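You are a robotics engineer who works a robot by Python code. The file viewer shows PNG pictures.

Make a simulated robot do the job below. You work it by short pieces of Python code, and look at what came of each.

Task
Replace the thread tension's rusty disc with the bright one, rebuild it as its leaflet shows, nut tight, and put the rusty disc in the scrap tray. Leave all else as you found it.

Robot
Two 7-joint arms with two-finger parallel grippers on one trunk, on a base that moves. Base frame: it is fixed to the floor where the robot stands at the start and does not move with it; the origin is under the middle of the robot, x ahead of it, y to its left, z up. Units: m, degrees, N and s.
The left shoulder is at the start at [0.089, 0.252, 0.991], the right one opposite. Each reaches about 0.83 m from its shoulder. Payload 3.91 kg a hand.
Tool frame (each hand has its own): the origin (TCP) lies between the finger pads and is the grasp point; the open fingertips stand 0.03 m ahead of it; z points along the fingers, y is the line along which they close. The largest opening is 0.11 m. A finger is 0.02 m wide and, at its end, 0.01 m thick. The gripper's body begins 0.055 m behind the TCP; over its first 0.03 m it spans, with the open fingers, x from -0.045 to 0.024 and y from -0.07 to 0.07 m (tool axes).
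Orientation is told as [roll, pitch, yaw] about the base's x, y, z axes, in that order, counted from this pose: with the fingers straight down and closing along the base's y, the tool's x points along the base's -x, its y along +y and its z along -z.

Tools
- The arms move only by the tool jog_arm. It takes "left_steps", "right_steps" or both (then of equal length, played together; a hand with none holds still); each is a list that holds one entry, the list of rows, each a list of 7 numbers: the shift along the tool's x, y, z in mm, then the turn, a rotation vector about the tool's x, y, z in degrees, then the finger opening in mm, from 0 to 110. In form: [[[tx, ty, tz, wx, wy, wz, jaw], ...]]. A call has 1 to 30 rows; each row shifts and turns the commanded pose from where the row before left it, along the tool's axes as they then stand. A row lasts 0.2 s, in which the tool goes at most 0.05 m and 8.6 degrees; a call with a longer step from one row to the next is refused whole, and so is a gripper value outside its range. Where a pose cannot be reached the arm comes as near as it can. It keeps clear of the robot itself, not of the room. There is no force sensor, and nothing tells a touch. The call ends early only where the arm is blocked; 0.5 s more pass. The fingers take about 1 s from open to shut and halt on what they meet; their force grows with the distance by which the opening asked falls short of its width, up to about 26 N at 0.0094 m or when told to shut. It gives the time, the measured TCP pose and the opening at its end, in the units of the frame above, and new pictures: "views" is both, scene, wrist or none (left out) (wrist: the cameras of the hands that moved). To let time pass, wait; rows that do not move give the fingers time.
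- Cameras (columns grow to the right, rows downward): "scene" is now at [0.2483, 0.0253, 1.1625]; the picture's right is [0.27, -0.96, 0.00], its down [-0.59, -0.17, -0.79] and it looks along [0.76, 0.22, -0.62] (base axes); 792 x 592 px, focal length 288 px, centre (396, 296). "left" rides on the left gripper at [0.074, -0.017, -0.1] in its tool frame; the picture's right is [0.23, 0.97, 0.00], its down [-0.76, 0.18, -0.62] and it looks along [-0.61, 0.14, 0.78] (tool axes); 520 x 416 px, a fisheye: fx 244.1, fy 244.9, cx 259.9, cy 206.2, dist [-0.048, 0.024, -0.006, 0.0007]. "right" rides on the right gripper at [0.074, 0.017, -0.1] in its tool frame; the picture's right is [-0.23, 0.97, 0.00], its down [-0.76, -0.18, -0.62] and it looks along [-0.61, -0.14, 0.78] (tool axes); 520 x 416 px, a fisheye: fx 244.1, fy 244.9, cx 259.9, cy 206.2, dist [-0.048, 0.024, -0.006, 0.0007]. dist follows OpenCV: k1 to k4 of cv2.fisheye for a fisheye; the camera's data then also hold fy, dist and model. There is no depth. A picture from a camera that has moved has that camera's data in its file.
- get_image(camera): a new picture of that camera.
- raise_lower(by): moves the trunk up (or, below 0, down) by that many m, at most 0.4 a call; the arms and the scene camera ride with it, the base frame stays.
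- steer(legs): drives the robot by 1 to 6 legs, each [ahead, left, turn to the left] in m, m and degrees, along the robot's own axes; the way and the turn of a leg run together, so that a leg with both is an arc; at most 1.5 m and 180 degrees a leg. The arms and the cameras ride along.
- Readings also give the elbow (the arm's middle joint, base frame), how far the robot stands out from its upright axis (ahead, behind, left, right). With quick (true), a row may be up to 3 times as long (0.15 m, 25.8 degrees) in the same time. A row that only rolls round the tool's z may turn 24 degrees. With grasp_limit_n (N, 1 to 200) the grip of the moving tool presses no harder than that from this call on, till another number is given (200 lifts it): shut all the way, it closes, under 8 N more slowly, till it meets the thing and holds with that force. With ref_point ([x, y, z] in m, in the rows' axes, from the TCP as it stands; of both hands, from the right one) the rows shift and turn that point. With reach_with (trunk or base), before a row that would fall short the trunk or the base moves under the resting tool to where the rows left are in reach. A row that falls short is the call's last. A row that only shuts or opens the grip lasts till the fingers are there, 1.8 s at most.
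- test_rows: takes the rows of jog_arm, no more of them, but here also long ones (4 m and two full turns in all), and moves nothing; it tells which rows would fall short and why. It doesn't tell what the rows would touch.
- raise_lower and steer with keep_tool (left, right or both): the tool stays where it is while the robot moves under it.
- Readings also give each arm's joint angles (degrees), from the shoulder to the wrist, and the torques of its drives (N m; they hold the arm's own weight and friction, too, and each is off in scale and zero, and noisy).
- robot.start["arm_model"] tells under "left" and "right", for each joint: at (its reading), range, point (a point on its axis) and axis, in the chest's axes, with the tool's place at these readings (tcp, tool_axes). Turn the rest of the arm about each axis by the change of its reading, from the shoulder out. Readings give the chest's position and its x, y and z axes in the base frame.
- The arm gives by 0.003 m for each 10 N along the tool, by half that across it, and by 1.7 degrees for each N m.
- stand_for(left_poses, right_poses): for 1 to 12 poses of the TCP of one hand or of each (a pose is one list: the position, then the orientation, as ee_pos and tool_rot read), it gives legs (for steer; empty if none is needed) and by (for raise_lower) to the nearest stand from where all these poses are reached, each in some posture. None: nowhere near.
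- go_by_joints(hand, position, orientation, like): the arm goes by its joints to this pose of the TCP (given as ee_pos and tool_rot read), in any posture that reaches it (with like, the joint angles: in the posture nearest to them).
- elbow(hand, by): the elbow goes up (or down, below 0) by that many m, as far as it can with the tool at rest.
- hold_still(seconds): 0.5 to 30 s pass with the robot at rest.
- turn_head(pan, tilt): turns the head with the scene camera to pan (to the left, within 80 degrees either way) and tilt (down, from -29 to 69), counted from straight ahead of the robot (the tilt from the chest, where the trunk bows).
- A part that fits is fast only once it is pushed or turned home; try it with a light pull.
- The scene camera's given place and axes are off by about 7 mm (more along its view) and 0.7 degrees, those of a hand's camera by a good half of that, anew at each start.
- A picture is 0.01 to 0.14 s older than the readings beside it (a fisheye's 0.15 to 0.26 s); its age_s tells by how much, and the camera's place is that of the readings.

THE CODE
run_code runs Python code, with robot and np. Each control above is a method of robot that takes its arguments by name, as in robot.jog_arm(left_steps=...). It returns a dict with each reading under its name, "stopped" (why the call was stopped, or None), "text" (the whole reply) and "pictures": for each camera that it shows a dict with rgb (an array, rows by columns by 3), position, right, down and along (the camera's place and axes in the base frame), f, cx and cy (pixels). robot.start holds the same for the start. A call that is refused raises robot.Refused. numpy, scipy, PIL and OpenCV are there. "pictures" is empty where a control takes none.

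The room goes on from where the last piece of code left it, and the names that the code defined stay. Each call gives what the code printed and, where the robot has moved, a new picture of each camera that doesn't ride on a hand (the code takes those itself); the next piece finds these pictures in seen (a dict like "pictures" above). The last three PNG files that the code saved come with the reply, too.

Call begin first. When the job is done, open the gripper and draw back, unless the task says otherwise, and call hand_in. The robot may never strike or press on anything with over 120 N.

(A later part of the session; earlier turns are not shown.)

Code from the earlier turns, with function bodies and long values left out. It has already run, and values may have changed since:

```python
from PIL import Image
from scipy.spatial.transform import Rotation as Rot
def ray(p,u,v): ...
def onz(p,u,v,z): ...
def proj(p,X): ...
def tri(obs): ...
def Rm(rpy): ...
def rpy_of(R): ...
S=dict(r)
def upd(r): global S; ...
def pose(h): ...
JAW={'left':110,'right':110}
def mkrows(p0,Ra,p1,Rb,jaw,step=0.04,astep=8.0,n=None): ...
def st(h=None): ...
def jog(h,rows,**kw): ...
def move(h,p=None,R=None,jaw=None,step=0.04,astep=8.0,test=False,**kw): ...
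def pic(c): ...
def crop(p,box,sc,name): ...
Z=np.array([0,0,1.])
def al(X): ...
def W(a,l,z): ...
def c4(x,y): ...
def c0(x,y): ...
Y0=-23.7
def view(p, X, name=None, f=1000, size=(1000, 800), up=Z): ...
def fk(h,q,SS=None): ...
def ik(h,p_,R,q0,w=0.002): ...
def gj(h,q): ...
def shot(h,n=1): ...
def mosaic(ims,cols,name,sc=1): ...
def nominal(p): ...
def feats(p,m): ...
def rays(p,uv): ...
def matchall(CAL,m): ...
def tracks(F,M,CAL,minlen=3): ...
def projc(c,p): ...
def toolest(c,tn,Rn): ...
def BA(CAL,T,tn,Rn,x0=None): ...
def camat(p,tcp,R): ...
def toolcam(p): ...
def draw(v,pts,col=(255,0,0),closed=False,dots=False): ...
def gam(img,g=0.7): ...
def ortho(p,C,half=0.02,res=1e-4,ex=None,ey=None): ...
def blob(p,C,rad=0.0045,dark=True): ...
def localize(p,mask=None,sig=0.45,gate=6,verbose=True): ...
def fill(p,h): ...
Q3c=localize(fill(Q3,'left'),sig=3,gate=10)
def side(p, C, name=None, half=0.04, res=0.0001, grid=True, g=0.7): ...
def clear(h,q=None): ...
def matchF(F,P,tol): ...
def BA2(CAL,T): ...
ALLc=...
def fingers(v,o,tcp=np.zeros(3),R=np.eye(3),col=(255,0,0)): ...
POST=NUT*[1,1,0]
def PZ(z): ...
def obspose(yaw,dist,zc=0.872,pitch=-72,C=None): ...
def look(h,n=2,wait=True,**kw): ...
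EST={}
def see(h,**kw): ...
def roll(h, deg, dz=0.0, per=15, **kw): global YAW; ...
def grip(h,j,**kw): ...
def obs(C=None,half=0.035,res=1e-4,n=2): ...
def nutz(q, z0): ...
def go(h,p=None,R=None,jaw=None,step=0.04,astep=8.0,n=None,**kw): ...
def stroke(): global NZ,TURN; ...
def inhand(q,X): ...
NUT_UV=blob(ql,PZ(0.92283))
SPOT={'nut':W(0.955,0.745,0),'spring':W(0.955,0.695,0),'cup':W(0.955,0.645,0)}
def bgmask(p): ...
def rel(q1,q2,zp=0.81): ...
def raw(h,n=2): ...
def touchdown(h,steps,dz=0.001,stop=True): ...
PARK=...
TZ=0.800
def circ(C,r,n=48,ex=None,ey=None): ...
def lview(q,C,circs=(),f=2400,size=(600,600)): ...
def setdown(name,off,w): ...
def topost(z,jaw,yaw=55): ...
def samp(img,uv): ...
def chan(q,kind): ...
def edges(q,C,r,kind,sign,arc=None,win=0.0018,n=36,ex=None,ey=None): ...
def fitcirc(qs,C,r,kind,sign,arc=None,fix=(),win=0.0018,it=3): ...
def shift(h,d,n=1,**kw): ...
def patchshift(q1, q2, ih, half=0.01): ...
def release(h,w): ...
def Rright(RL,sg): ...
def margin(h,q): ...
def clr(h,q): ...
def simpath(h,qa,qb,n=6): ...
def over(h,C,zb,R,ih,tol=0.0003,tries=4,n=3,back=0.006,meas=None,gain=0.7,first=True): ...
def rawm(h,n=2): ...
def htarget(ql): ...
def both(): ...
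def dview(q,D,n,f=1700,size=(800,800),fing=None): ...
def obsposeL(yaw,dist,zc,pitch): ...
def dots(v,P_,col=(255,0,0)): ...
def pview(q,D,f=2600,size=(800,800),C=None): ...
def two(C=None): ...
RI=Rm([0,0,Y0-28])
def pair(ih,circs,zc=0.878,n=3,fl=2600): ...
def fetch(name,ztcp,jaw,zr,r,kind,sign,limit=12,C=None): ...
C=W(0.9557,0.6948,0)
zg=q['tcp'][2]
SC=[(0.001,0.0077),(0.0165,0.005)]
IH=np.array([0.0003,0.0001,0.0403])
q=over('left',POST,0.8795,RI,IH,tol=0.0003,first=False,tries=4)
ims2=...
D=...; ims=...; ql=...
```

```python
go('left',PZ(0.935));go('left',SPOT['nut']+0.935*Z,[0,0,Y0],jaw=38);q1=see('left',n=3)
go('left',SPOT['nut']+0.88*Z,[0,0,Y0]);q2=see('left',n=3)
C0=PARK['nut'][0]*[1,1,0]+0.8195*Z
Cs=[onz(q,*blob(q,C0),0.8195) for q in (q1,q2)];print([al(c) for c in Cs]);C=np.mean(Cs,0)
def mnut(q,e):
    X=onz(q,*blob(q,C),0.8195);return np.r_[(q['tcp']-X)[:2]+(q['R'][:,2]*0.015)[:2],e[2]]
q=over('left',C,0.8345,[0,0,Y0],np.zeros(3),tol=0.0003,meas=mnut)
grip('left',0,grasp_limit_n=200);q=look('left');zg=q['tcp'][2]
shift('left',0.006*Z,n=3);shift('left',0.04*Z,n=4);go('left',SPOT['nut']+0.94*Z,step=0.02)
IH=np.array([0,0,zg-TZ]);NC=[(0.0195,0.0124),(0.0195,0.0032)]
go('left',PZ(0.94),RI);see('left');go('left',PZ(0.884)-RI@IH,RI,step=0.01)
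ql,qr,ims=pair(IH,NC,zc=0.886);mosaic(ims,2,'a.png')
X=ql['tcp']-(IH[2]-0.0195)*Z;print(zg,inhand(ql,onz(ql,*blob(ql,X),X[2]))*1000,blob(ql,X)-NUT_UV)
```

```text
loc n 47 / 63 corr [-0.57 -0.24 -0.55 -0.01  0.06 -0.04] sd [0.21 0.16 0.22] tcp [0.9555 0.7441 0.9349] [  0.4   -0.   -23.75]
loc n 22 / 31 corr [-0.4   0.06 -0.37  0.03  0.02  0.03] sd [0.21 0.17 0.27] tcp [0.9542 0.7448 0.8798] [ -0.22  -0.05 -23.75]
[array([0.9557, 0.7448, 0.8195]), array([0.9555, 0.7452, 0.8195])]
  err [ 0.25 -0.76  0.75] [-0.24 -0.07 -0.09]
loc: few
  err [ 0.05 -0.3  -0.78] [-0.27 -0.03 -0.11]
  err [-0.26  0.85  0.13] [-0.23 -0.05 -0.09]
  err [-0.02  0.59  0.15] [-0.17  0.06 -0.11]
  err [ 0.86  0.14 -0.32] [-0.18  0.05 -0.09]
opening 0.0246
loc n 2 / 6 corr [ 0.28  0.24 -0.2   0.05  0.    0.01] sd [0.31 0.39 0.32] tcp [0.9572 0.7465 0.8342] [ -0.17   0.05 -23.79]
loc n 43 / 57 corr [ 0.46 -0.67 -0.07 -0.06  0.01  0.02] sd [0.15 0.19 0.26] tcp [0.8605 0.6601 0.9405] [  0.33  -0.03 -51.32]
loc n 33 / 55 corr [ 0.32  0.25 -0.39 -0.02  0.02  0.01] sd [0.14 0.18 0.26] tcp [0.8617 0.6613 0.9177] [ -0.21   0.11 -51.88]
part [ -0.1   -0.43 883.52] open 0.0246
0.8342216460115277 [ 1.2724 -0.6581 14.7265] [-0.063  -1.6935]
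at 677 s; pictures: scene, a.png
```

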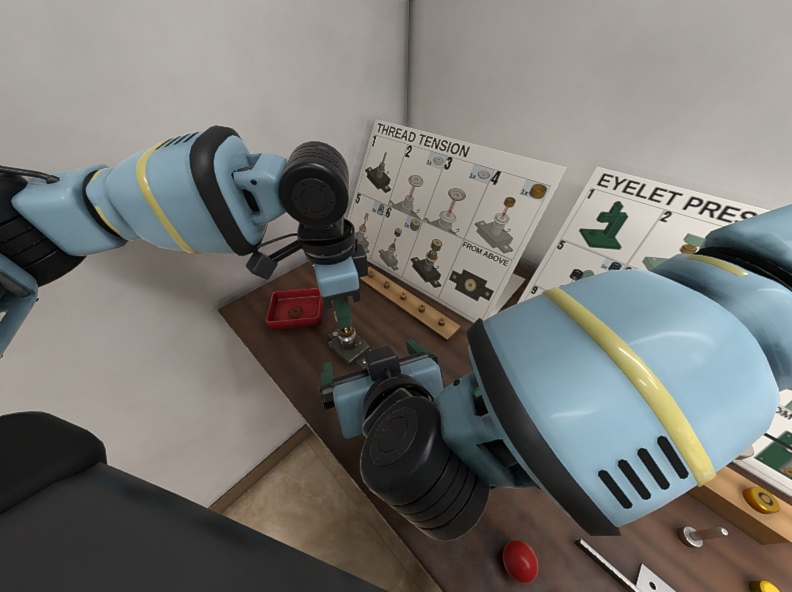

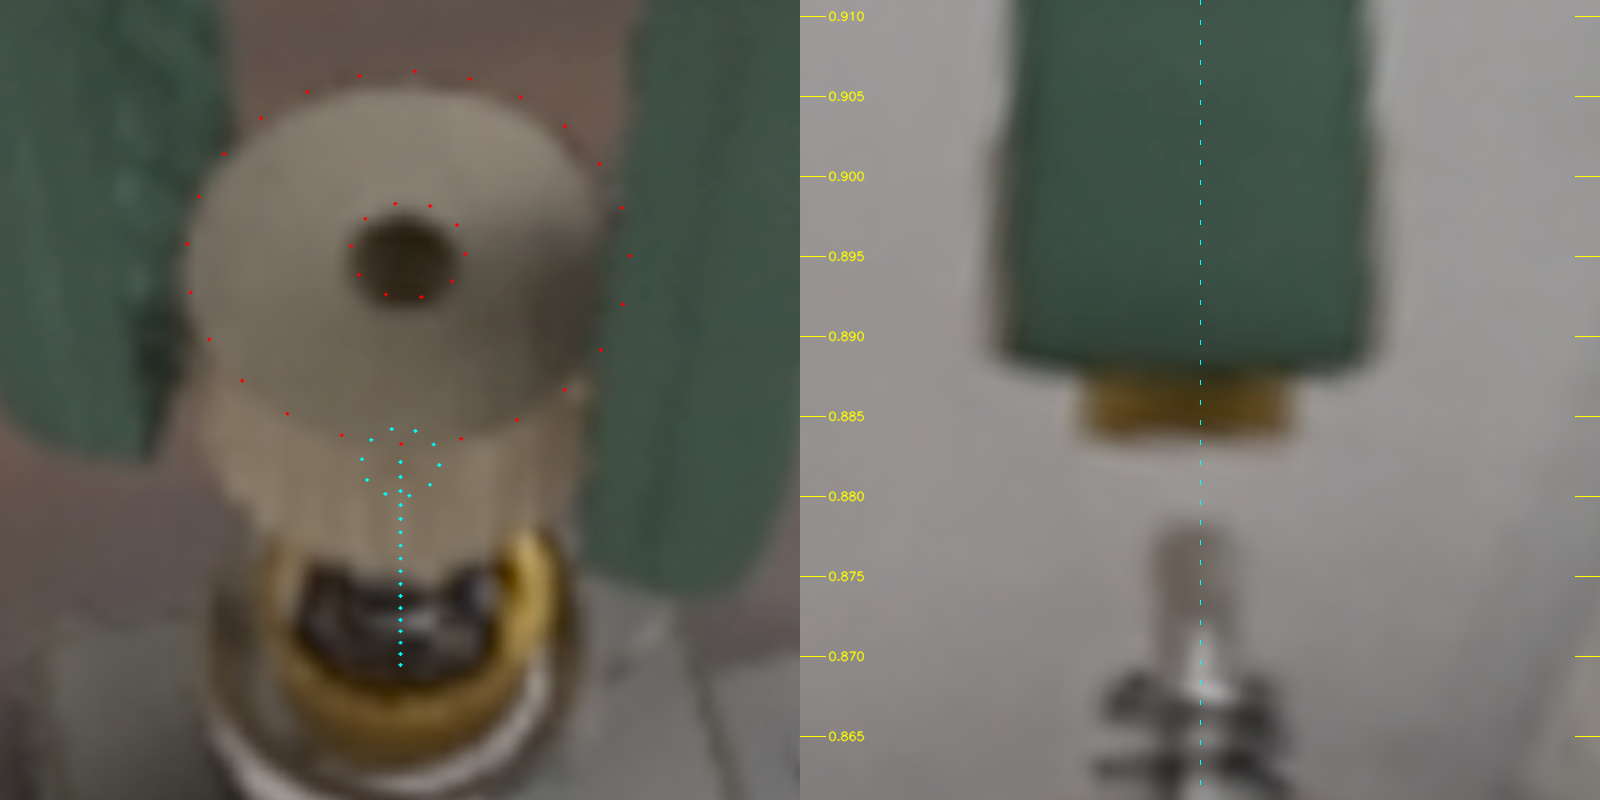

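```python
IH=np.array([0.0005,0.0,0.0345]);EST['left']=(ql['tcp'],ql['R']);NC=[(0.0193,0.0124),(0.0193,0.0032)]
q=over('left',POST,0.8795,RI,IH,tol=0.00025,first=False,tries=5)
ql,qr,ims=pair(IH,NC,zc=0.882)
shift('left',-0.004*Z,n=5);ql,qr,ims2=pair(IH,NC,zc=0.882);mosaic(ims+ims2,2,'a.png',0.7)
```

```text
err [ 0.39  0.63 -0.52] [-0.18  0.05 -0.17]
  err [-0.14  0.24  0.39] [-0.22  0.02 -0.16]
  err [ 0.21  0.09 -0.35] [-0.23  0.05 -0.17]
loc n 36 / 46 corr [-0.58  0.34 -0.   -0.01  0.02  0.05] sd [0.15 0.18 0.26] tcp [0.8624 0.6618 0.914 ] [ -0.22   0.04 -51.86]
part [  0.12   0.31 879.46] open 0.0246
loc n 26 / 39 corr [-1.15 -0.16 -0.49 -0.03  0.07 -0.02] sd [0.19 0.19 0.28] tcp [0.8624 0.6617 0.9104] [ -0.25   0.06 -51.92]
part [  0.1    0.22 875.87] open 0.0246
at 686 s; pictures: scene, a.png
```

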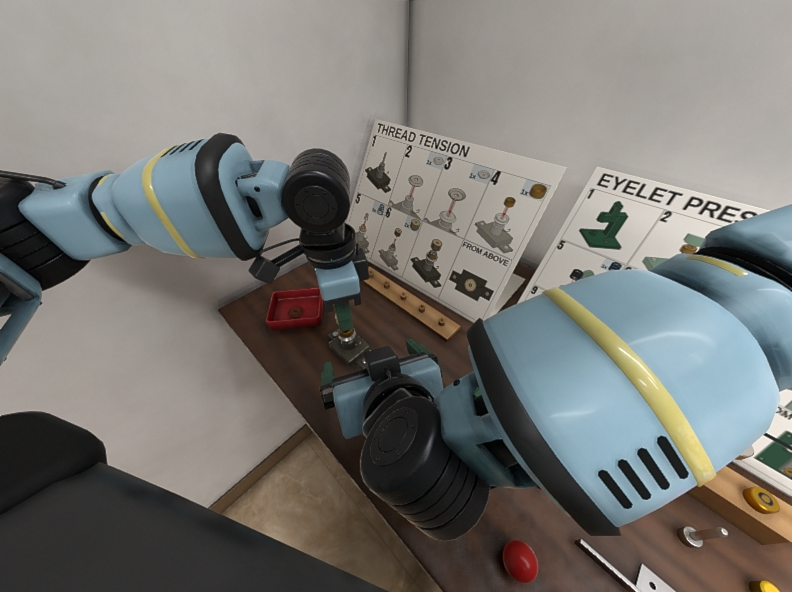

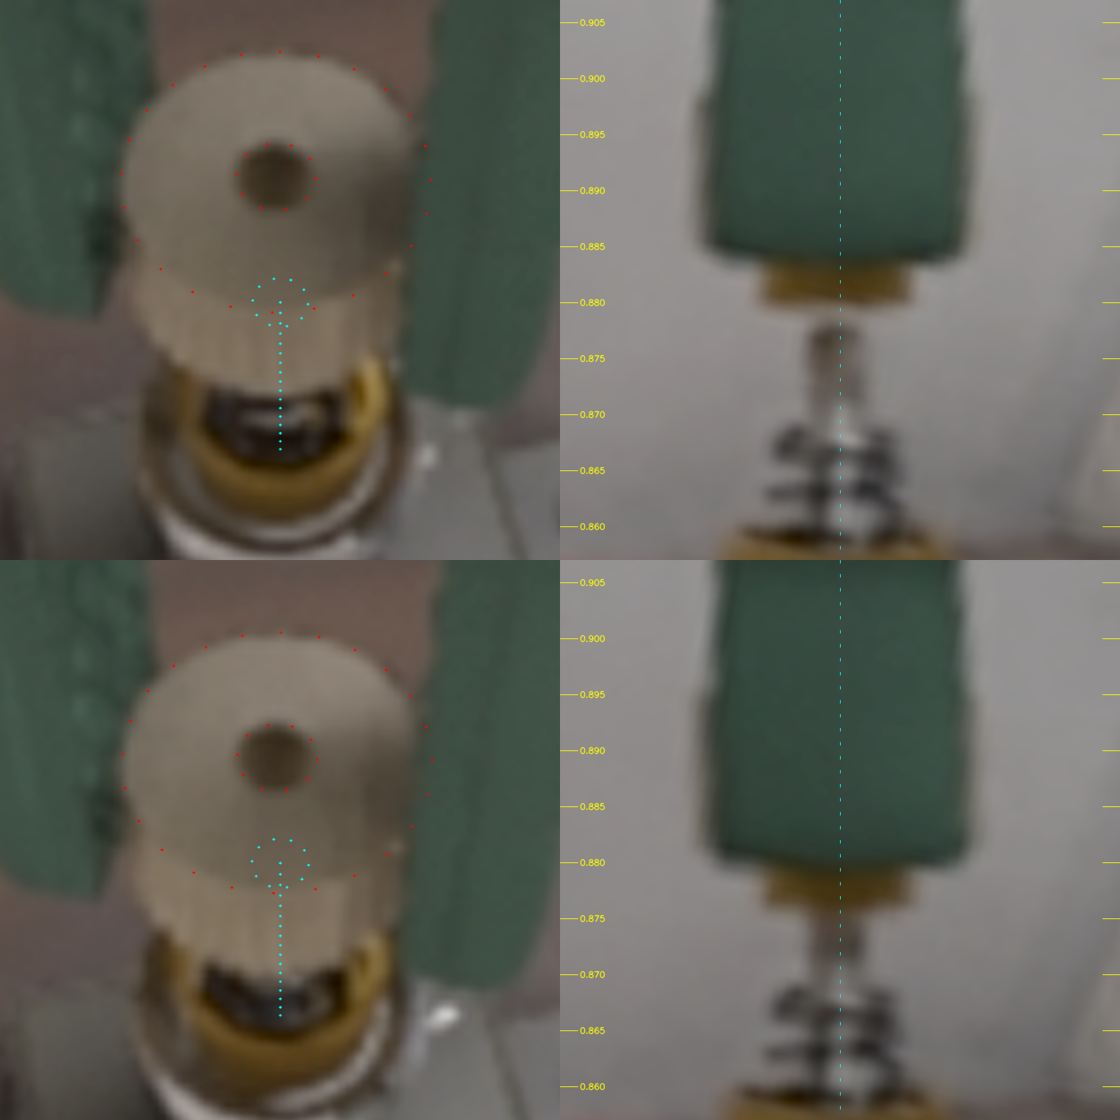

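```python
EST['left']=(ql['tcp'],ql['R']);YAW=-28
def rollp(deg,dz=0.0,ref=(0,0,0),per=8.4):
    global YAW
    n=int(np.ceil(abs(deg)/per));ref=np.array(ref,float)
    r=jog('left',[[0,0,-dz*1000/n,0,0,-deg/n,JAW['left']]]*n,ref_point=ref.tolist())
    p0,Ra=EST['left'];Rb=Ra@Rot.from_rotvec([0,0,-deg],degrees=True).as_matrix();EST['left']=(p0+Ra@ref-Ra[:,2]*dz-Rb@ref,Rb);YAW+=deg
    pm,Rmm=pose('left');print('roll: off',(al(pm-EST['left'][0])*1000).round(1),np.degrees(Rot.from_matrix(Rmm@Rb.T).as_rotvec()).round(1),'tq7',S['left_joint torques'][6],'q7',S['left_joint angles'][6],'open',S['left_opening'])
shift('left',-0.0015*Z,n=2)
rollp(138,ref=IH);ql=look('left',n=3);D=ql['tcp']+ql['R']@IH;print(al(D-POST)*1000)
for k in range(5):
    shift('left',-0.001*Z);ql=look('left',verbose=False);D=ql['tcp']+ql['R']@IH;print('cmd',round(EST['left'][0][2]-IH[2],4),(al(D-POST)*1000).round(2),nutz(ql,D[2]+0.0193))
    if D[2]-(EST['left'][0][2]-IH[2])>0.0012: break
Image.fromarray(obs(PZ(0.875),half=0.025,res=0.625e-4)).save('a.png')
```

```text
roll: off [ 0.4 -0.1  0.1] [-0.1 -0.1 -0.2] tq7 -0.04 q7 149.8 open 0.0246
loc n 64 / 81 corr [ 0.13 -0.01 -0.21 -0.02  0.02 -0.01] sd [0.2  0.19 0.27] tcp [0.8622 0.6625 0.909 ] [ 0.08  0.21 85.91]
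[  0.6465   0.3012 874.472 ]
cmd 0.8734 [  0.12  -0.5  872.91] (np.float64(0.89164), array([-0.3 , -0.21]))
cmd 0.8724 [  0.32  -0.26 872.15] (np.float64(0.8909), array([-0.08, -0.05]))
cmd 0.8714 [  0.33  -0.13 872.19] (np.float64(0.89111), array([-0.01, -0.  ]))
cmd 0.8704 [  0.33  -0.2  872.41] (np.float64(0.89128), array([-0.02, -0.02]))
at 696 s; pictures: scene, a.png
```

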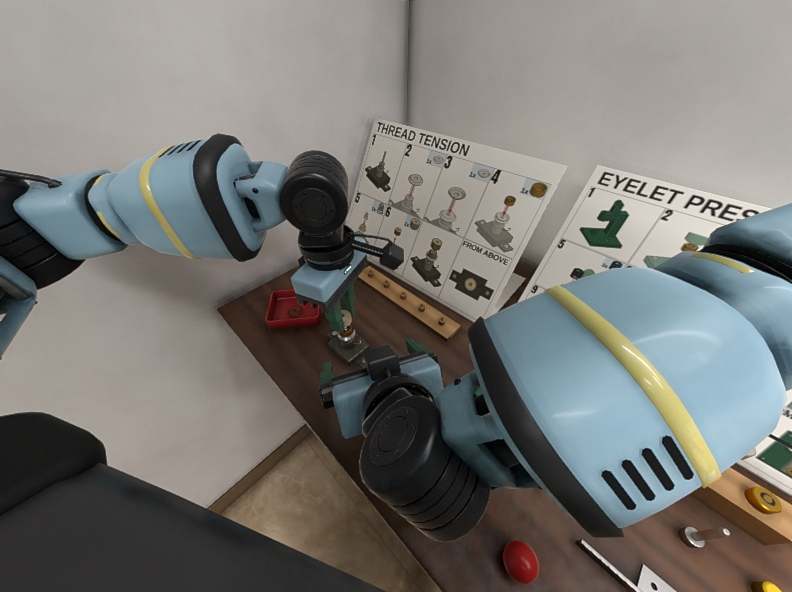

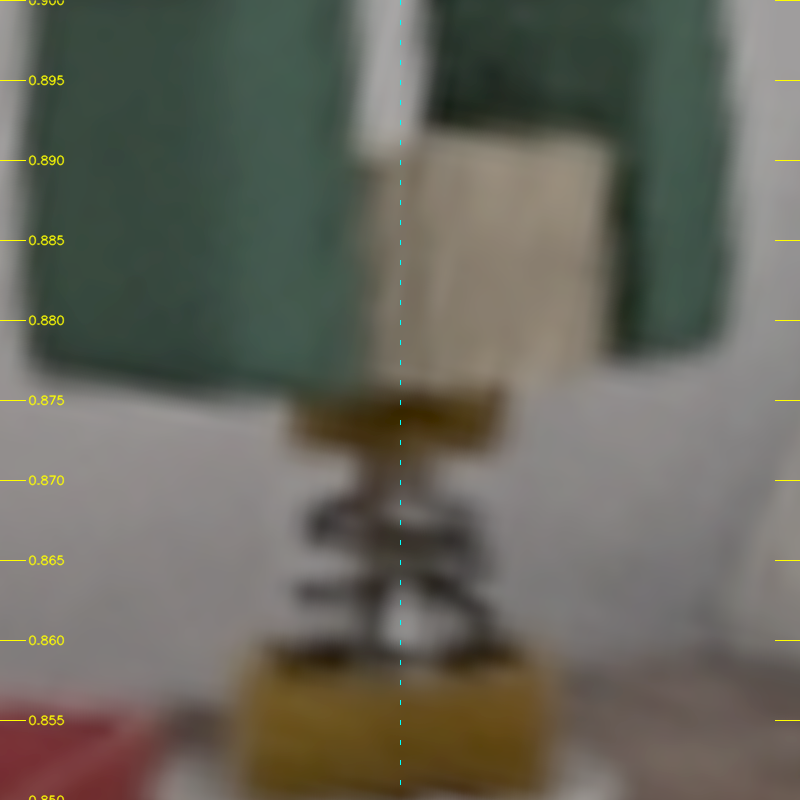

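```python
rollp(-180,dz=-0.0002,ref=IH);q=look('left',verbose=False);print(nutz(q,0.8905),q['tcp'][2])
rollp(-90,dz=-0.0002,ref=IH);q=look('left',verbose=False);print(nutz(q,0.8905),q['tcp'][2]);o1=obs(PZ(0.875),half=0.025,res=0.625e-4)
shift('left',0.0035*Z,n=3);q=look('left',verbose=False);print('pull',nutz(q,0.8905),q['tcp'][2]);o2=obs(PZ(0.875),half=0.025,res=0.625e-4)
shift('left',-0.002*Z,n=2);TURN=270
mosaic([o1,o2],2,'a.png',0.8)
```

```text
roll: off [ 0.5 -0.5  1.3] [ 0.2 -0.  -0.3] tq7 -0.08 q7 -29.9 open 0.0246
(np.float64(0.89047), array([0.31, 0.21])) 0.905826516862172
roll: off [ 0.7 -0.7  1.3] [ 0.4 -0.2  0. ] tq7 -0.11 q7 -119.7 open 0.0246
(np.float64(0.88956), array([ 0.3 , -0.44])) 0.9057770923770742
pull (np.float64(0.88938), array([ 0.41, -0.59])) 0.9048848395010786
at 707 s; pictures: scene, a.png
```

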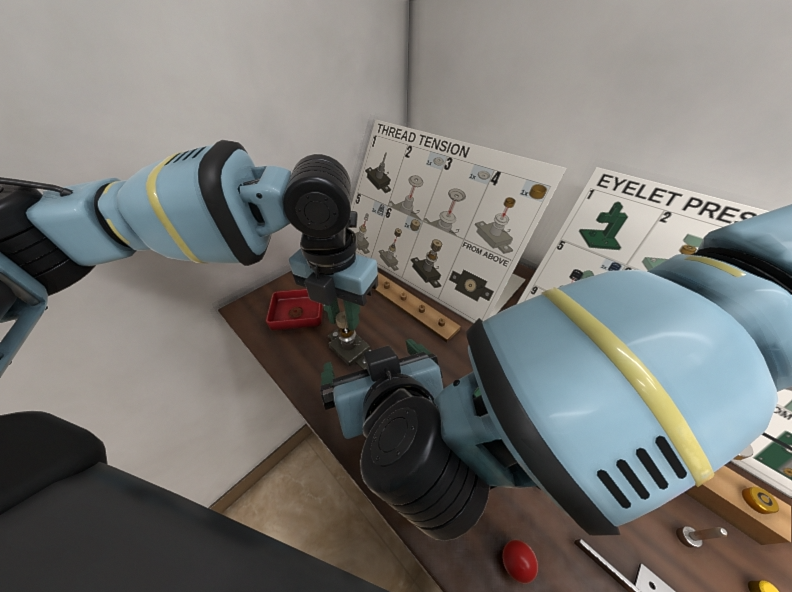

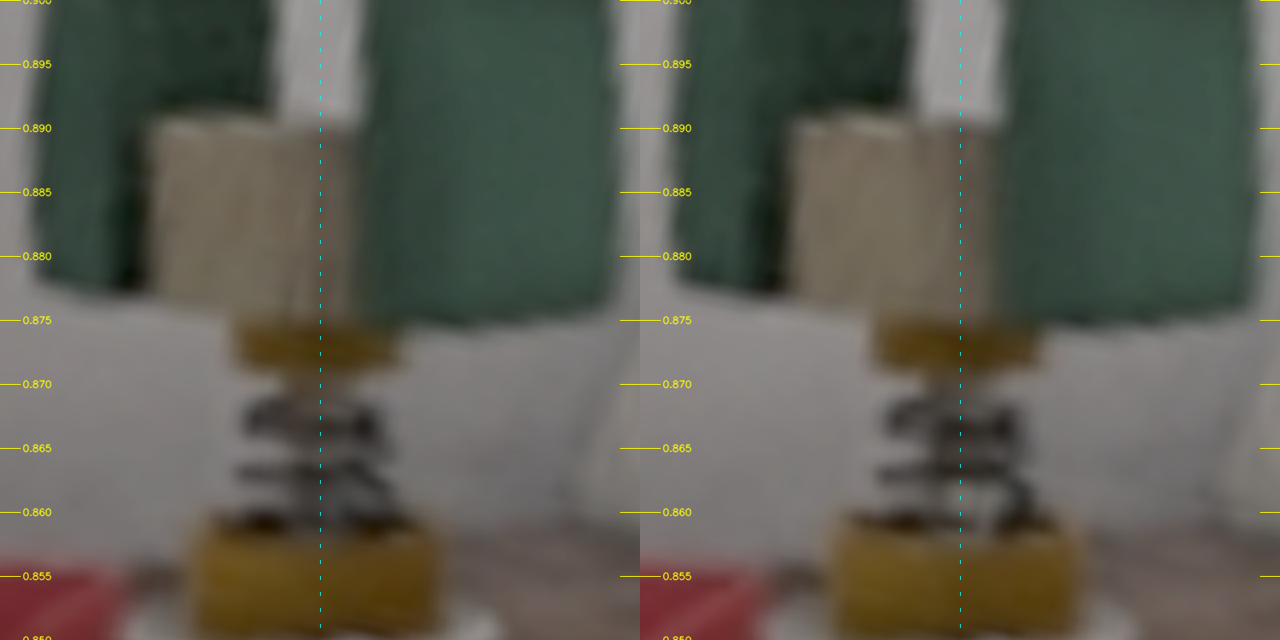

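```python
NZ=0.8902
def regrip():
    global NZ
    release('left',36)
    roll('left',-70-YAW,per=20) if YAW<-70 else None
    q=see('left',verbose=False);z1=nutz(q,NZ)[0]
    go('left',PZ(NZ+0.0145),[0,0,Y0+YAW])
    roll('left',110-YAW,per=20)
    q=look('left',verbose=False);z2=nutz(q,NZ)[0];NZ=(z1+z2)/2;print('nut top',z1,z2,'tcp err',(al(q['tcp']-EST['left'][0])*1000).round(2))
    grip('left',0,grasp_limit_n=200)
for k in range(3):
    regrip()
    for j in range(3):
        roll('left',-90,dz=-0.00027);TURN+=90
    NZ-=0.00075;print('TURN',TURN)
Image.fromarray(obs(PZ(0.87),half=0.025,res=0.625e-4)).save('a.png')
```

```text
roll: off [-0.3 -0.3  1.5] [ 0.5 -0.1 -0.1] tq7 -0.08 q7 -29.5 open 0.0359
roll: off [-0.1  1.3 -0.3] [-0.2  0.3  0.2] tq7 0.01 q7 150.4 open 0.0359
nut top 0.89011 0.89036 tcp err [0.29 0.73 0.3 ]
opening 0.0239
roll: off [0.2 0.9 0.1] [ 0.2  0.1 -0. ] tq7 0.05 q7 60.5 open 0.0239
roll: off [ 0.7 -1.2 -0.8] [-0.  -0.1 -0.1] tq7 -0.08 q7 -29.5 open 0.0238
roll: off [ 0.2 -0.9 -0.7] [-0.2  0.  -0.1] tq7 -0.06 q7 -119.6 open 0.0238
TURN 540
roll: off [-0.6 -0.2 -1. ] [-0.2 -0.2  0.3] tq7 -0.05 q7 -29.3 open 0.0361
roll: off [-0.9  0.8 -0.7] [0.  0.4 0. ] tq7 -0.07 q7 150.5 open 0.0361
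nut top 0.88908 0.88959 tcp err [-0.34  0.45  0.42]
opening 0.0243
roll: off [-0.  -0.4  1. ] [0.1 0.3 0.1] tq7 0.0 q7 60.6 open 0.0243
roll: off [-0.3 -0.8  1.1] [0.2 0.1 0. ] tq7 -0.05 q7 -29.4 open 0.0243
roll: off [-0.5 -0.6  1.1] [0.2 0.2 0.4] tq7 -0.07 q7 -119.0 open 0.0243
TURN 810
roll: off [-1.   0.7  2.4] [0.2 0.4 0.5] tq7 -0.01 q7 -29.1 open 0.0357
roll: off [ 0.5 -0.1 -0.1] [ 0.   0.1 -0.1] tq7 -0.07 q7 150.3 open 0.0357
nut top 0.88825 0.88914 tcp err [ 1.15  0.01 -0.05]
opening 0.0236
roll: off [ 0.2 -0.5 -0.1] [ 0.3  0.2 -0. ] tq7 -0.07 q7 60.3 open 0.0236
roll: off [-0.3  1.1  0.1] [ 0.1 -0.1  0.1] tq7 -0.1 q7 -29.7 open 0.0236
roll: off [0.4 0.9 0. ] [ 0.1 -0.  -0. ] tq7 -0.1 q7 -119.5 open 0.0236
TURN 1080
at 753 s; pictures: scene, a.png
```

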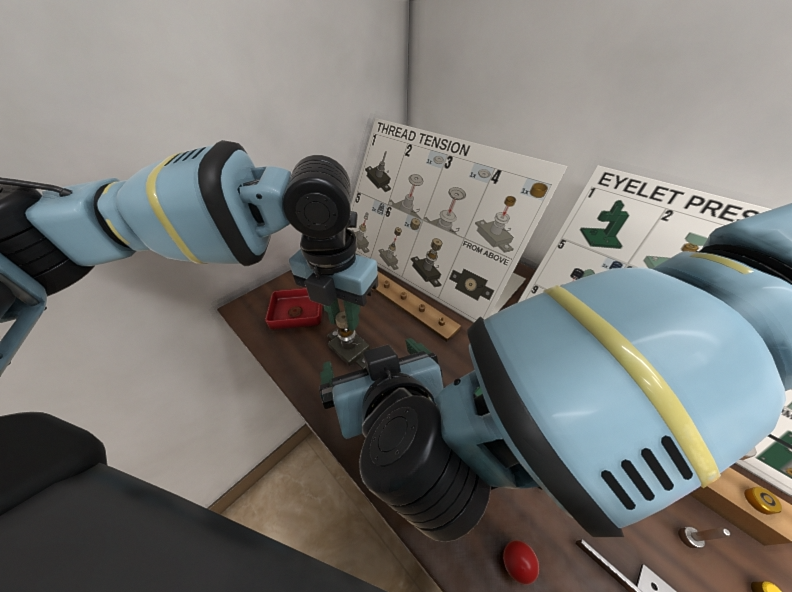

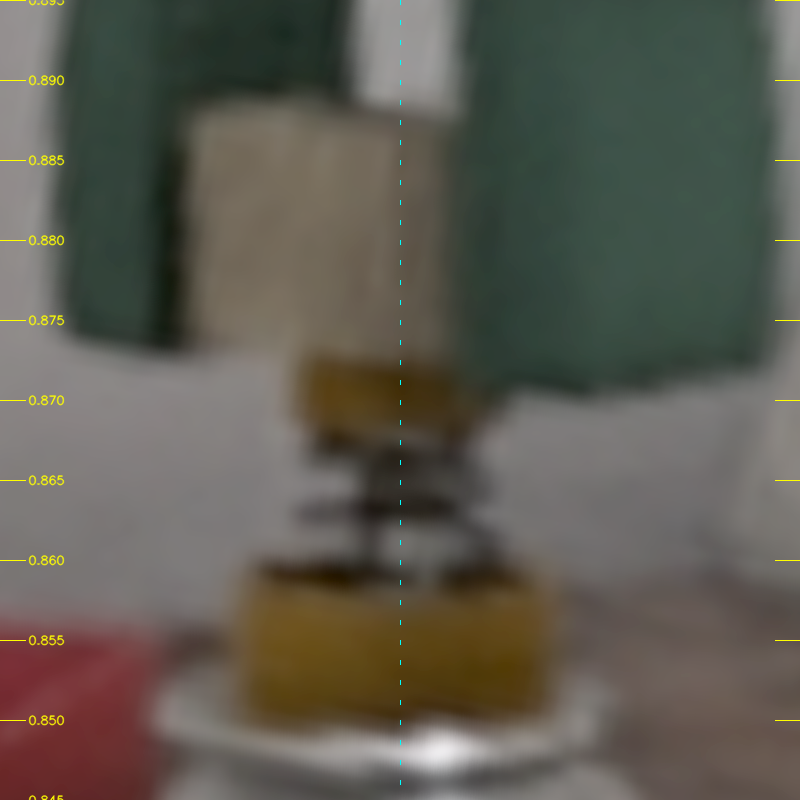

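```python
def creep(maxdeg=270,step=15,lim=0.25):
    global TURN,YAW
    log=[];done=0
    while done<maxdeg and YAW-step>=-175:
        jog('left',[[0,0,step/360*0.5,0,0,step/2,0]]*2)
        p0,Ra=EST['left'];EST['left']=(p0+Ra[:,2]*step/360*1e-3,Ra@Rot.from_rotvec([0,0,step],degrees=True).as_matrix());YAW-=step;TURN+=step;done+=step
        lag=np.degrees(Rot.from_matrix(pose('left')[1]@EST['left'][1].T).as_rotvec())[2];tq=S['left_joint torques'][6]
        log.append((TURN,tq,round(lag,1),S['left_opening']))
        if abs(tq)>lim or S['stopped']: print(log);return True
    print(log);return False
t=False
for k in range(2):
    regrip();t=creep();NZ-=0.0007
    if t: break
print(t);Image.fromarray(obs(PZ(0.87),half=0.025,res=0.625e-4)).save('a.png')
```

```text
roll: off [ 2.  -0.7 -0.6] [ 0.1 -0.3 -0. ] tq7 -0.07 q7 -29.5 open 0.036
roll: off [0.1 0.2 1.8] [-0.  -0.1  0.4] tq7 -0.03 q7 151.0 open 0.036
nut top 0.88786 0.88817 tcp err [-0.27  0.41  1.51]
opening 0.0246
[(1095, -0.08, np.float64(0.3), 0.0246), (1110, -0.09, np.float64(0.4), 0.0246), (1125, -0.08, np.float64(0.2), 0.0246), (1140, -0.07, np.float64(0.2), 0.0246), (1155, -0.09, np.float64(-0.1), 0.0246), (1170, -0.08, np.float64(0.1), 0.0246), (1185, -0.07, np.float64(0.0), 0.0246), (1200, -0.07, np.float64(0.1), 0.0246), (1215, -0.1, np.float64(-0.1), 0.0246), (1230, -0.08, np.float64(0.3), 0.0246), (1245, -0.03, np.float64(-0.1), 0.0246), (1260, -0.08, np.float64(0.1), 0.0246), (1275, -0.1, np.float64(0.2), 0.0246), (1290, -0.09, np.float64(0.1), 0.0246), (1305, -0.11, np.float64(0.2), 0.0246), (1320, -0.09, np.float64(0.2), 0.0246), (1335, -0.11, np.float64(0.3), 0.0246), (1350, -0.1, np.float64(0.2), 0.0246)]
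roll: off [-0.7  0.1  1. ] [0.  0.  0.2] tq7 -0.06 q7 -29.2 open 0.0357
roll: off [ 0.7 -0.2 -0. ] [0.1 0.2 0.1] tq7 -0.06 q7 150.6 open 0.0357
nut top 0.88697 0.88693 tcp err [0.19 0.2  0.39]
opening 0.0237
[(1365, -0.07, np.float64(0.0), 0.0236), (1380, -0.14, np.float64(0.1), 0.0236), (1395, -0.12, np.float64(-0.1), 0.0236), (1410, -0.14, np.float64(0.2), 0.0236), (1425, -0.12, np.float64(0.0), 0.0236), (1440, -0.12, np.float64(0.1), 0.0236), (1455, -0.05, np.float64(0.1), 0.0236), (1470, -0.18, np.float64(0.4), 0.0236), (1485, -0.17, np.float64(0.4), 0.0236), (1500, -0.19, np.float64(0.4), 0.0236), (1515, -0.19, np.float64(0.3), 0.0236), (1530, -0.22, np.float64(0.4), 0.0236), (1545, -0.23, np.float64(0.3), 0.0236), (1560, -0.25, np.float64(0.6), 0.0236), (1575, -0.48, np.float64(1.0), 0.0241)]
True
at 793 s; pictures: scene, a.png
```

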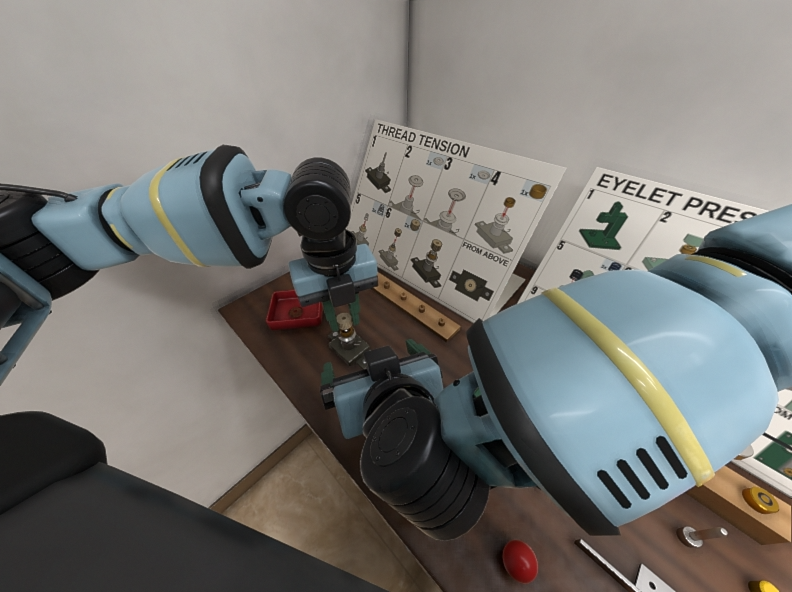

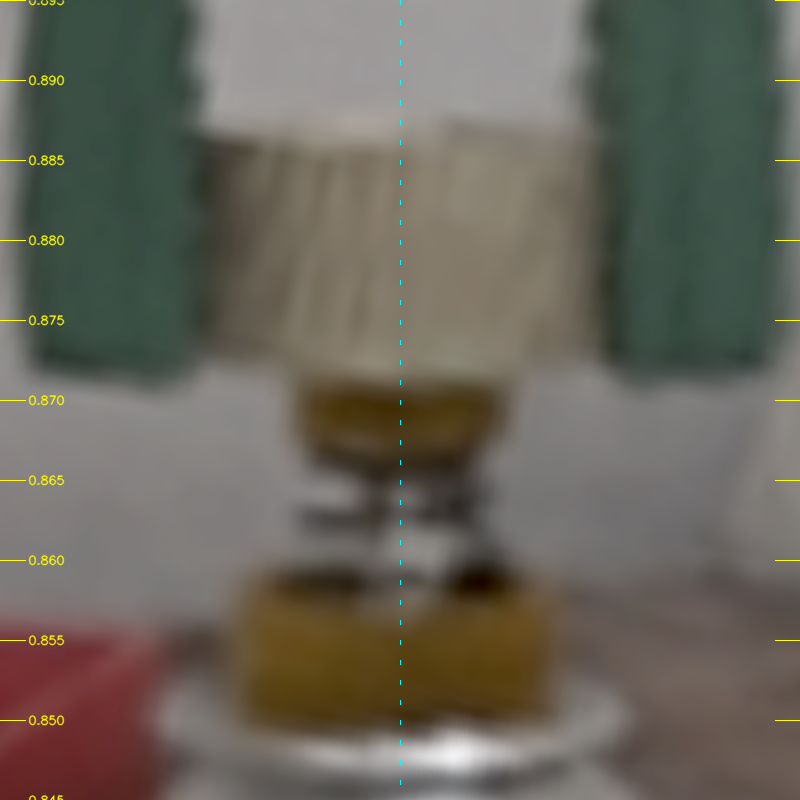

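```python
qa=raw('left',3)
creep(15,7.5,lim=0.9)
qb=raw('left',3)
ims=[lview(q,PZ(0.882),f=3000,size=(600,600)) for q in (qa,qb)]
release('left',40);upd(robot.hold_still(seconds=0.5));print(S['left_joint torques'])
shift('left',0.04*Z,n=5);YAW0=YAW
go('left',PZ(0.945),[0,0,Y0],jaw=110);q=see('left',n=3);print(nutz(q,0.8865))
go('left',PZ(0.945),[0,0,Y0+60]);q2=see('left',n=3);print(nutz(q2,0.8865))
qr=look('right',n=4);ims.append(side(qr,PZ(0.862),half=0.03,res=1e-4));mosaic(ims,3,'a.png',0.9)
Image.fromarray(q['rgb']).resize((1040,832),Image.BICUBIC).save('left.png')
```

```text
[(1582.5, -0.28, np.float64(0.8), 0.0244), (1590.0, -0.3, np.float64(0.5), 0.0244)]
[16.32, 0.75, 9.18, 0.32, -0.11, -0.09, -0.03]
loc n 12 / 21 corr [-0.56 -0.47 -0.04  0.    0.03 -0.02] sd [0.2  0.2  0.29] tcp [0.862  0.6619 0.9458] [  0.02  -0.07 -23.52]
(np.float64(0.88691), array([-0.07,  0.25]))
loc n 79 / 100 corr [-0.01 -0.97  0.09 -0.03 -0.01 -0.02] sd [0.17 0.17 0.24] tcp [0.8617 0.6615 0.9446] [ 0.15  0.07 36.46]
(np.float64(0.88623), array([-0.11,  0.03]))
loc n 105 / 124 corr [ 0.18  0.01 -0.16 -0.07  0.01  0.  ] sd [0.22 0.24 0.27] tcp [0.8307 0.5558 0.9019] [ -0.44 -55.26  38.84]
at 807 s; pictures: scene, a.png, left.png
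```

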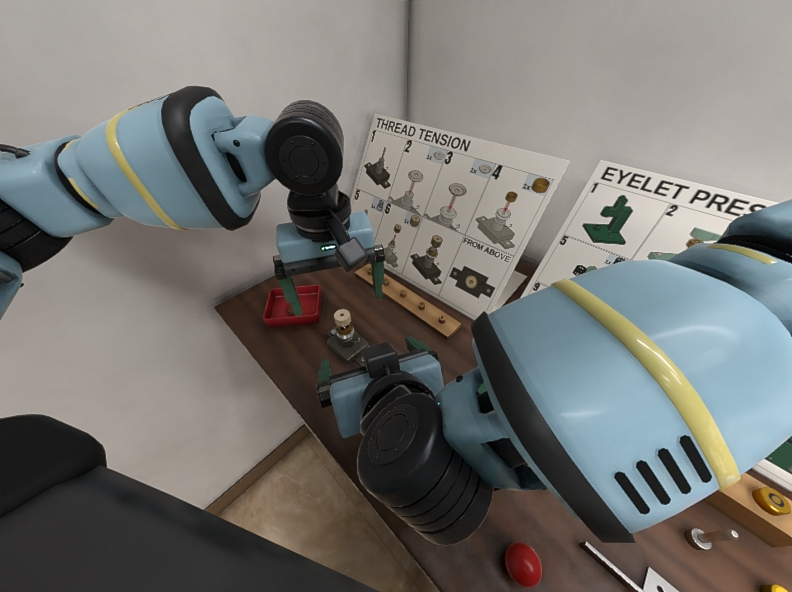

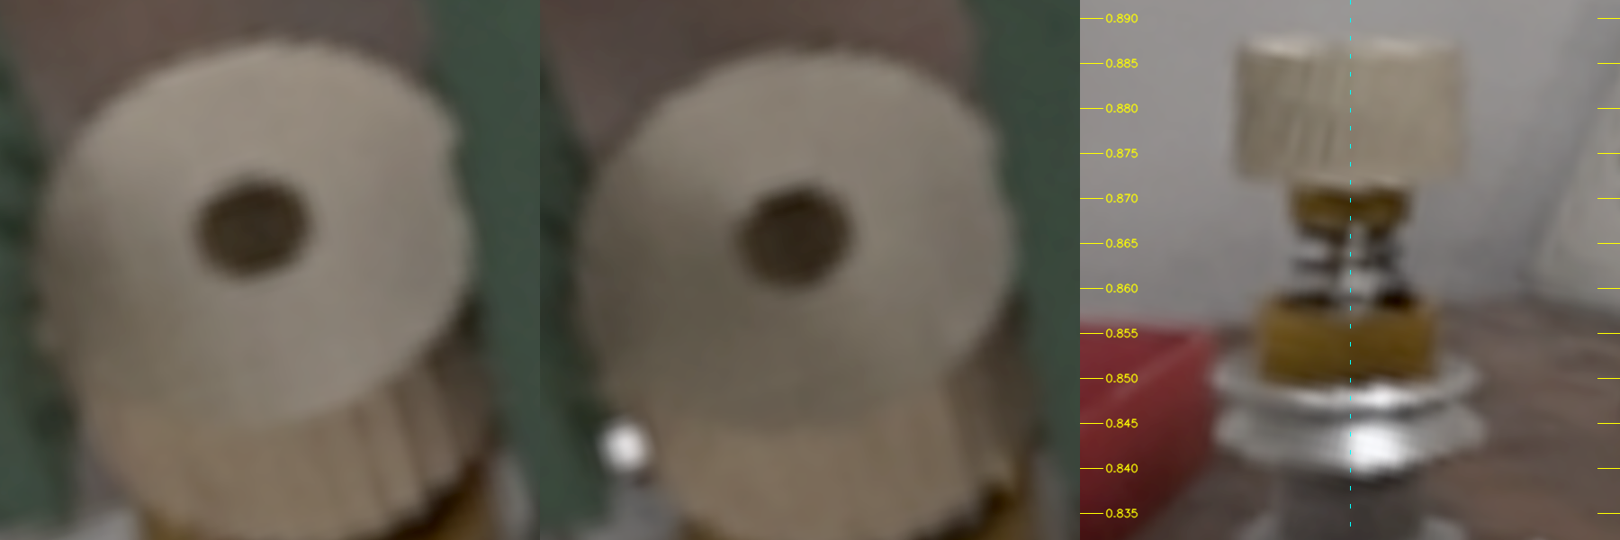

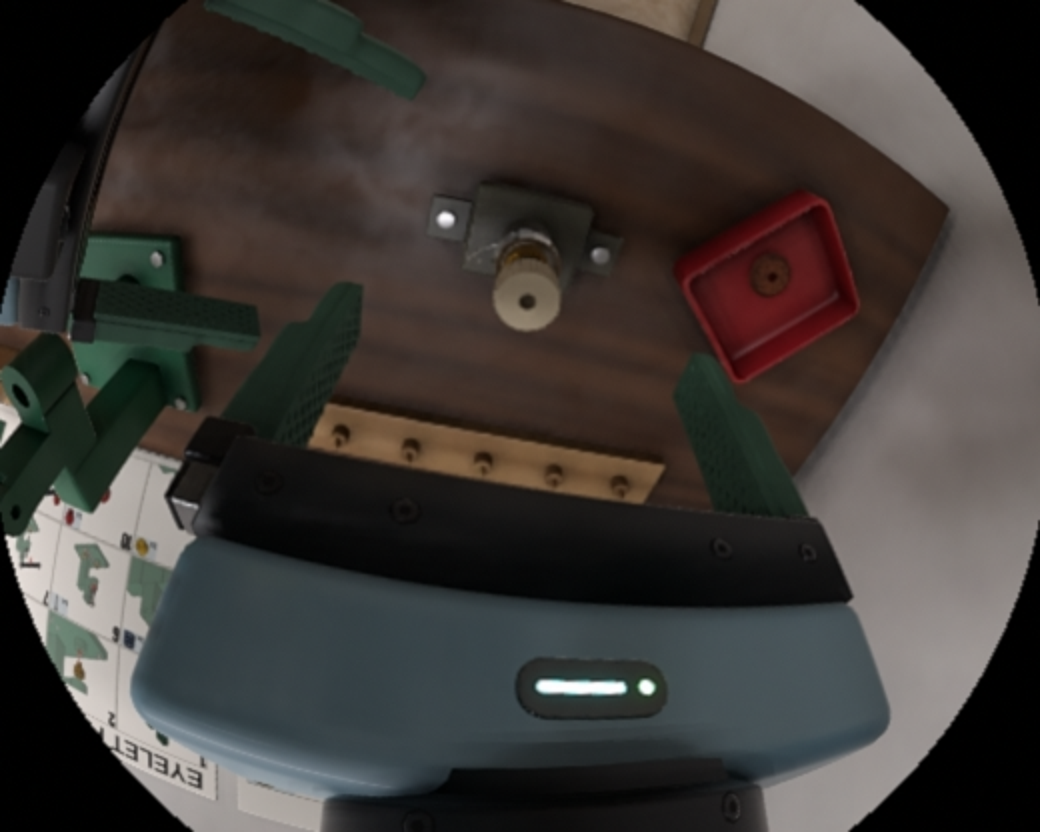

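```python
YAW=60;NZ=0.8866
go('left',PZ(0.93),[0,0,Y0+60],jaw=38);upd(robot.hold_still(seconds=1.0));see('left');go('left',PZ(0.9012),[0,0,Y0+60],step=0.01)
q=look('left');print((al(q['tcp']-EST['left'][0])*1000).round(2))
def knurl():
    qr=look('right',n=6,verbose=False);return side(qr,PZ(0.877),half=0.018,res=0.6e-4,g=1.0,grid=False)
k0=knurl()
grip('left',0,grasp_limit_n=200)
creep(60,5,lim=0.9)
release('left',38);k1=knurl()
mosaic([k0,k1],2,'a.png')
```

```text
loc n 74 / 89 corr [-0.9   0.24  0.19  0.03  0.03  0.  ] sd [0.18 0.16 0.24] tcp [0.8621 0.662  0.9298] [ 0.05  0.18 35.96]
loc n 30 / 42 corr [-0.13  0.23 -0.04  0.02  0.   -0.02] sd [0.2  0.18 0.26] tcp [0.8623 0.6604 0.9014] [-0.06 -0.21 36.45]
[ 0.61 -1.19  0.16]
opening 0.0246
[(1595.0, -0.33, np.float64(0.8), 0.0246), (1600.0, -0.3, np.float64(0.6), 0.0243), (1605.0, -0.22, np.float64(0.3), 0.0241), (1610.0, -0.13, np.float64(0.4), 0.024), (1615.0, -0.51, np.float64(1.2), 0.0239), (1620.0, -0.45, np.float64(1.0), 0.024), (1625.0, -0.4, np.float64(1.0), 0.0245), (1630.0, -0.37, np.float64(0.6), 0.0246), (1635.0, -0.32, np.float64(0.9), 0.0245), (1640.0, -0.26, np.float64(0.6), 0.0243), (1645.0, -0.15, np.float64(0.6), 0.0238), (1650.0, -0.45, np.float64(1.1), 0.0237)]
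at 822 s; pictures: scene, a.png
```

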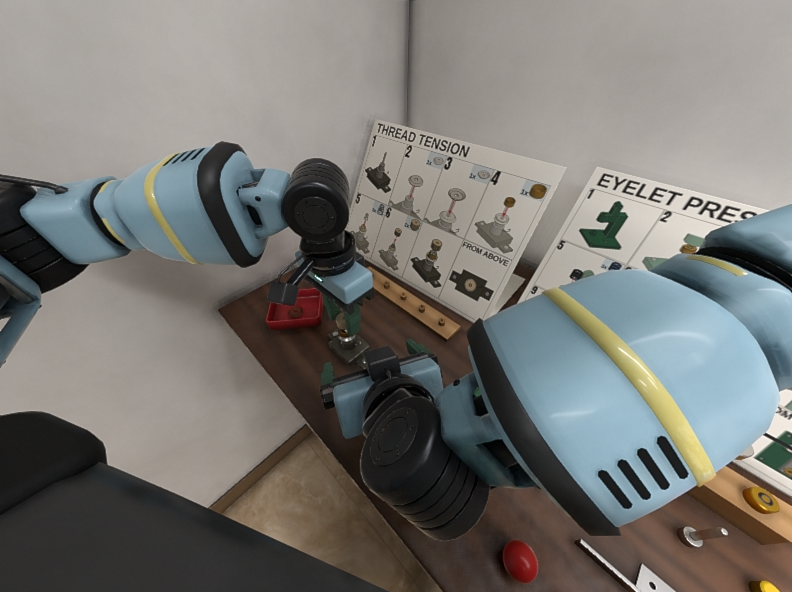

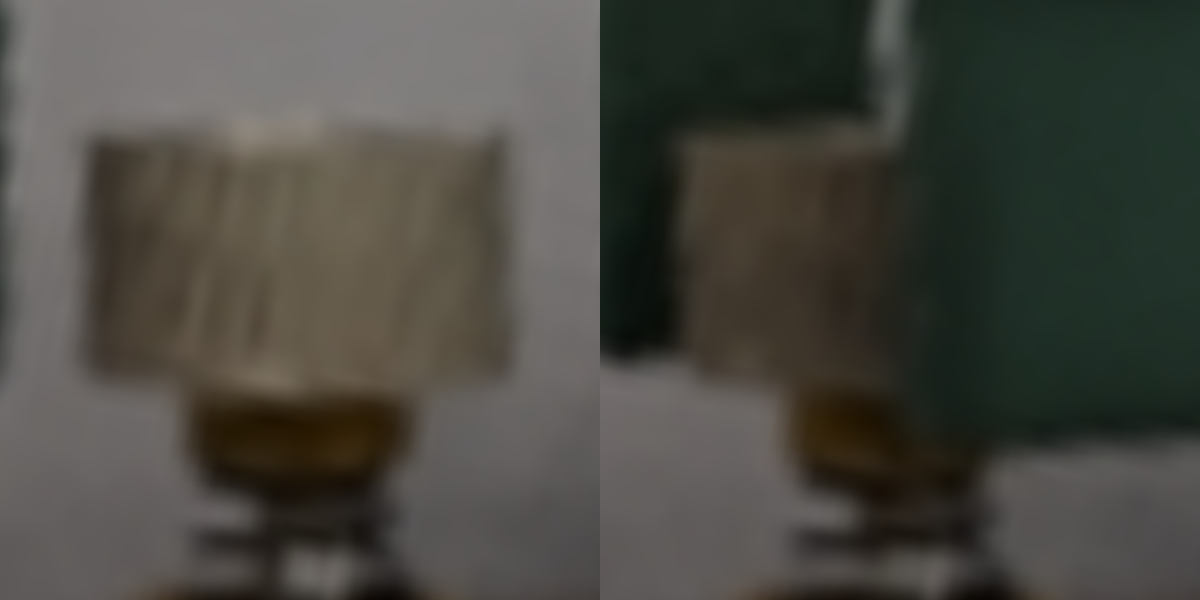

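```python
shift('left',0.045*Z,n=5);go('left',PZ(0.95),[0,0,Y0],jaw=110);upd(robot.hold_still(seconds=1.2))
qr=look('right',n=5);o=side(qr,PZ(0.855),half=0.04,res=1e-4)
go('left',W(0.93,0.66,0.96),[0,10,Y0]);qf=see('left',n=3)
a,b=[gam(ortho(q,W(0.89,0.74,0.826),0.18,4.5e-4)) for q in (ALLc[10],qf)]
mosaic([a,b],2,'b.png')
go('left',W(0.865,0.665,0.96),[0,0,Y0+45]);q=see('left',n=3);print(nutz(q,0.8866))
mosaic([side(Q3c,PZ(0.855),half=0.04,res=1e-4),o],2,'a.png')
```

```text
loc n 109 / 129 corr [ 0.1   0.01 -0.19 -0.05 -0.   -0.  ] sd [0.22 0.24 0.26] tcp [0.8306 0.5558 0.9019] [ -0.43 -55.28  38.82]
loc n 20 / 29 corr [-0.52  0.71  1.1   0.06 -0.01 -0.02] sd [0.22 0.2  0.24] tcp [0.9298 0.6592 0.9609] [  0.22   9.84 -23.61]
loc n 100 / 113 corr [-0.68  0.41  0.38  0.06 -0.01  0.01] sd [0.21 0.18 0.23] tcp [0.865  0.6657 0.9599] [-0.3  -0.12 21.45]
(np.float64(0.8867), array([-0.02,  0.01]))
at 829 s; pictures: scene, b.png, a.png
```

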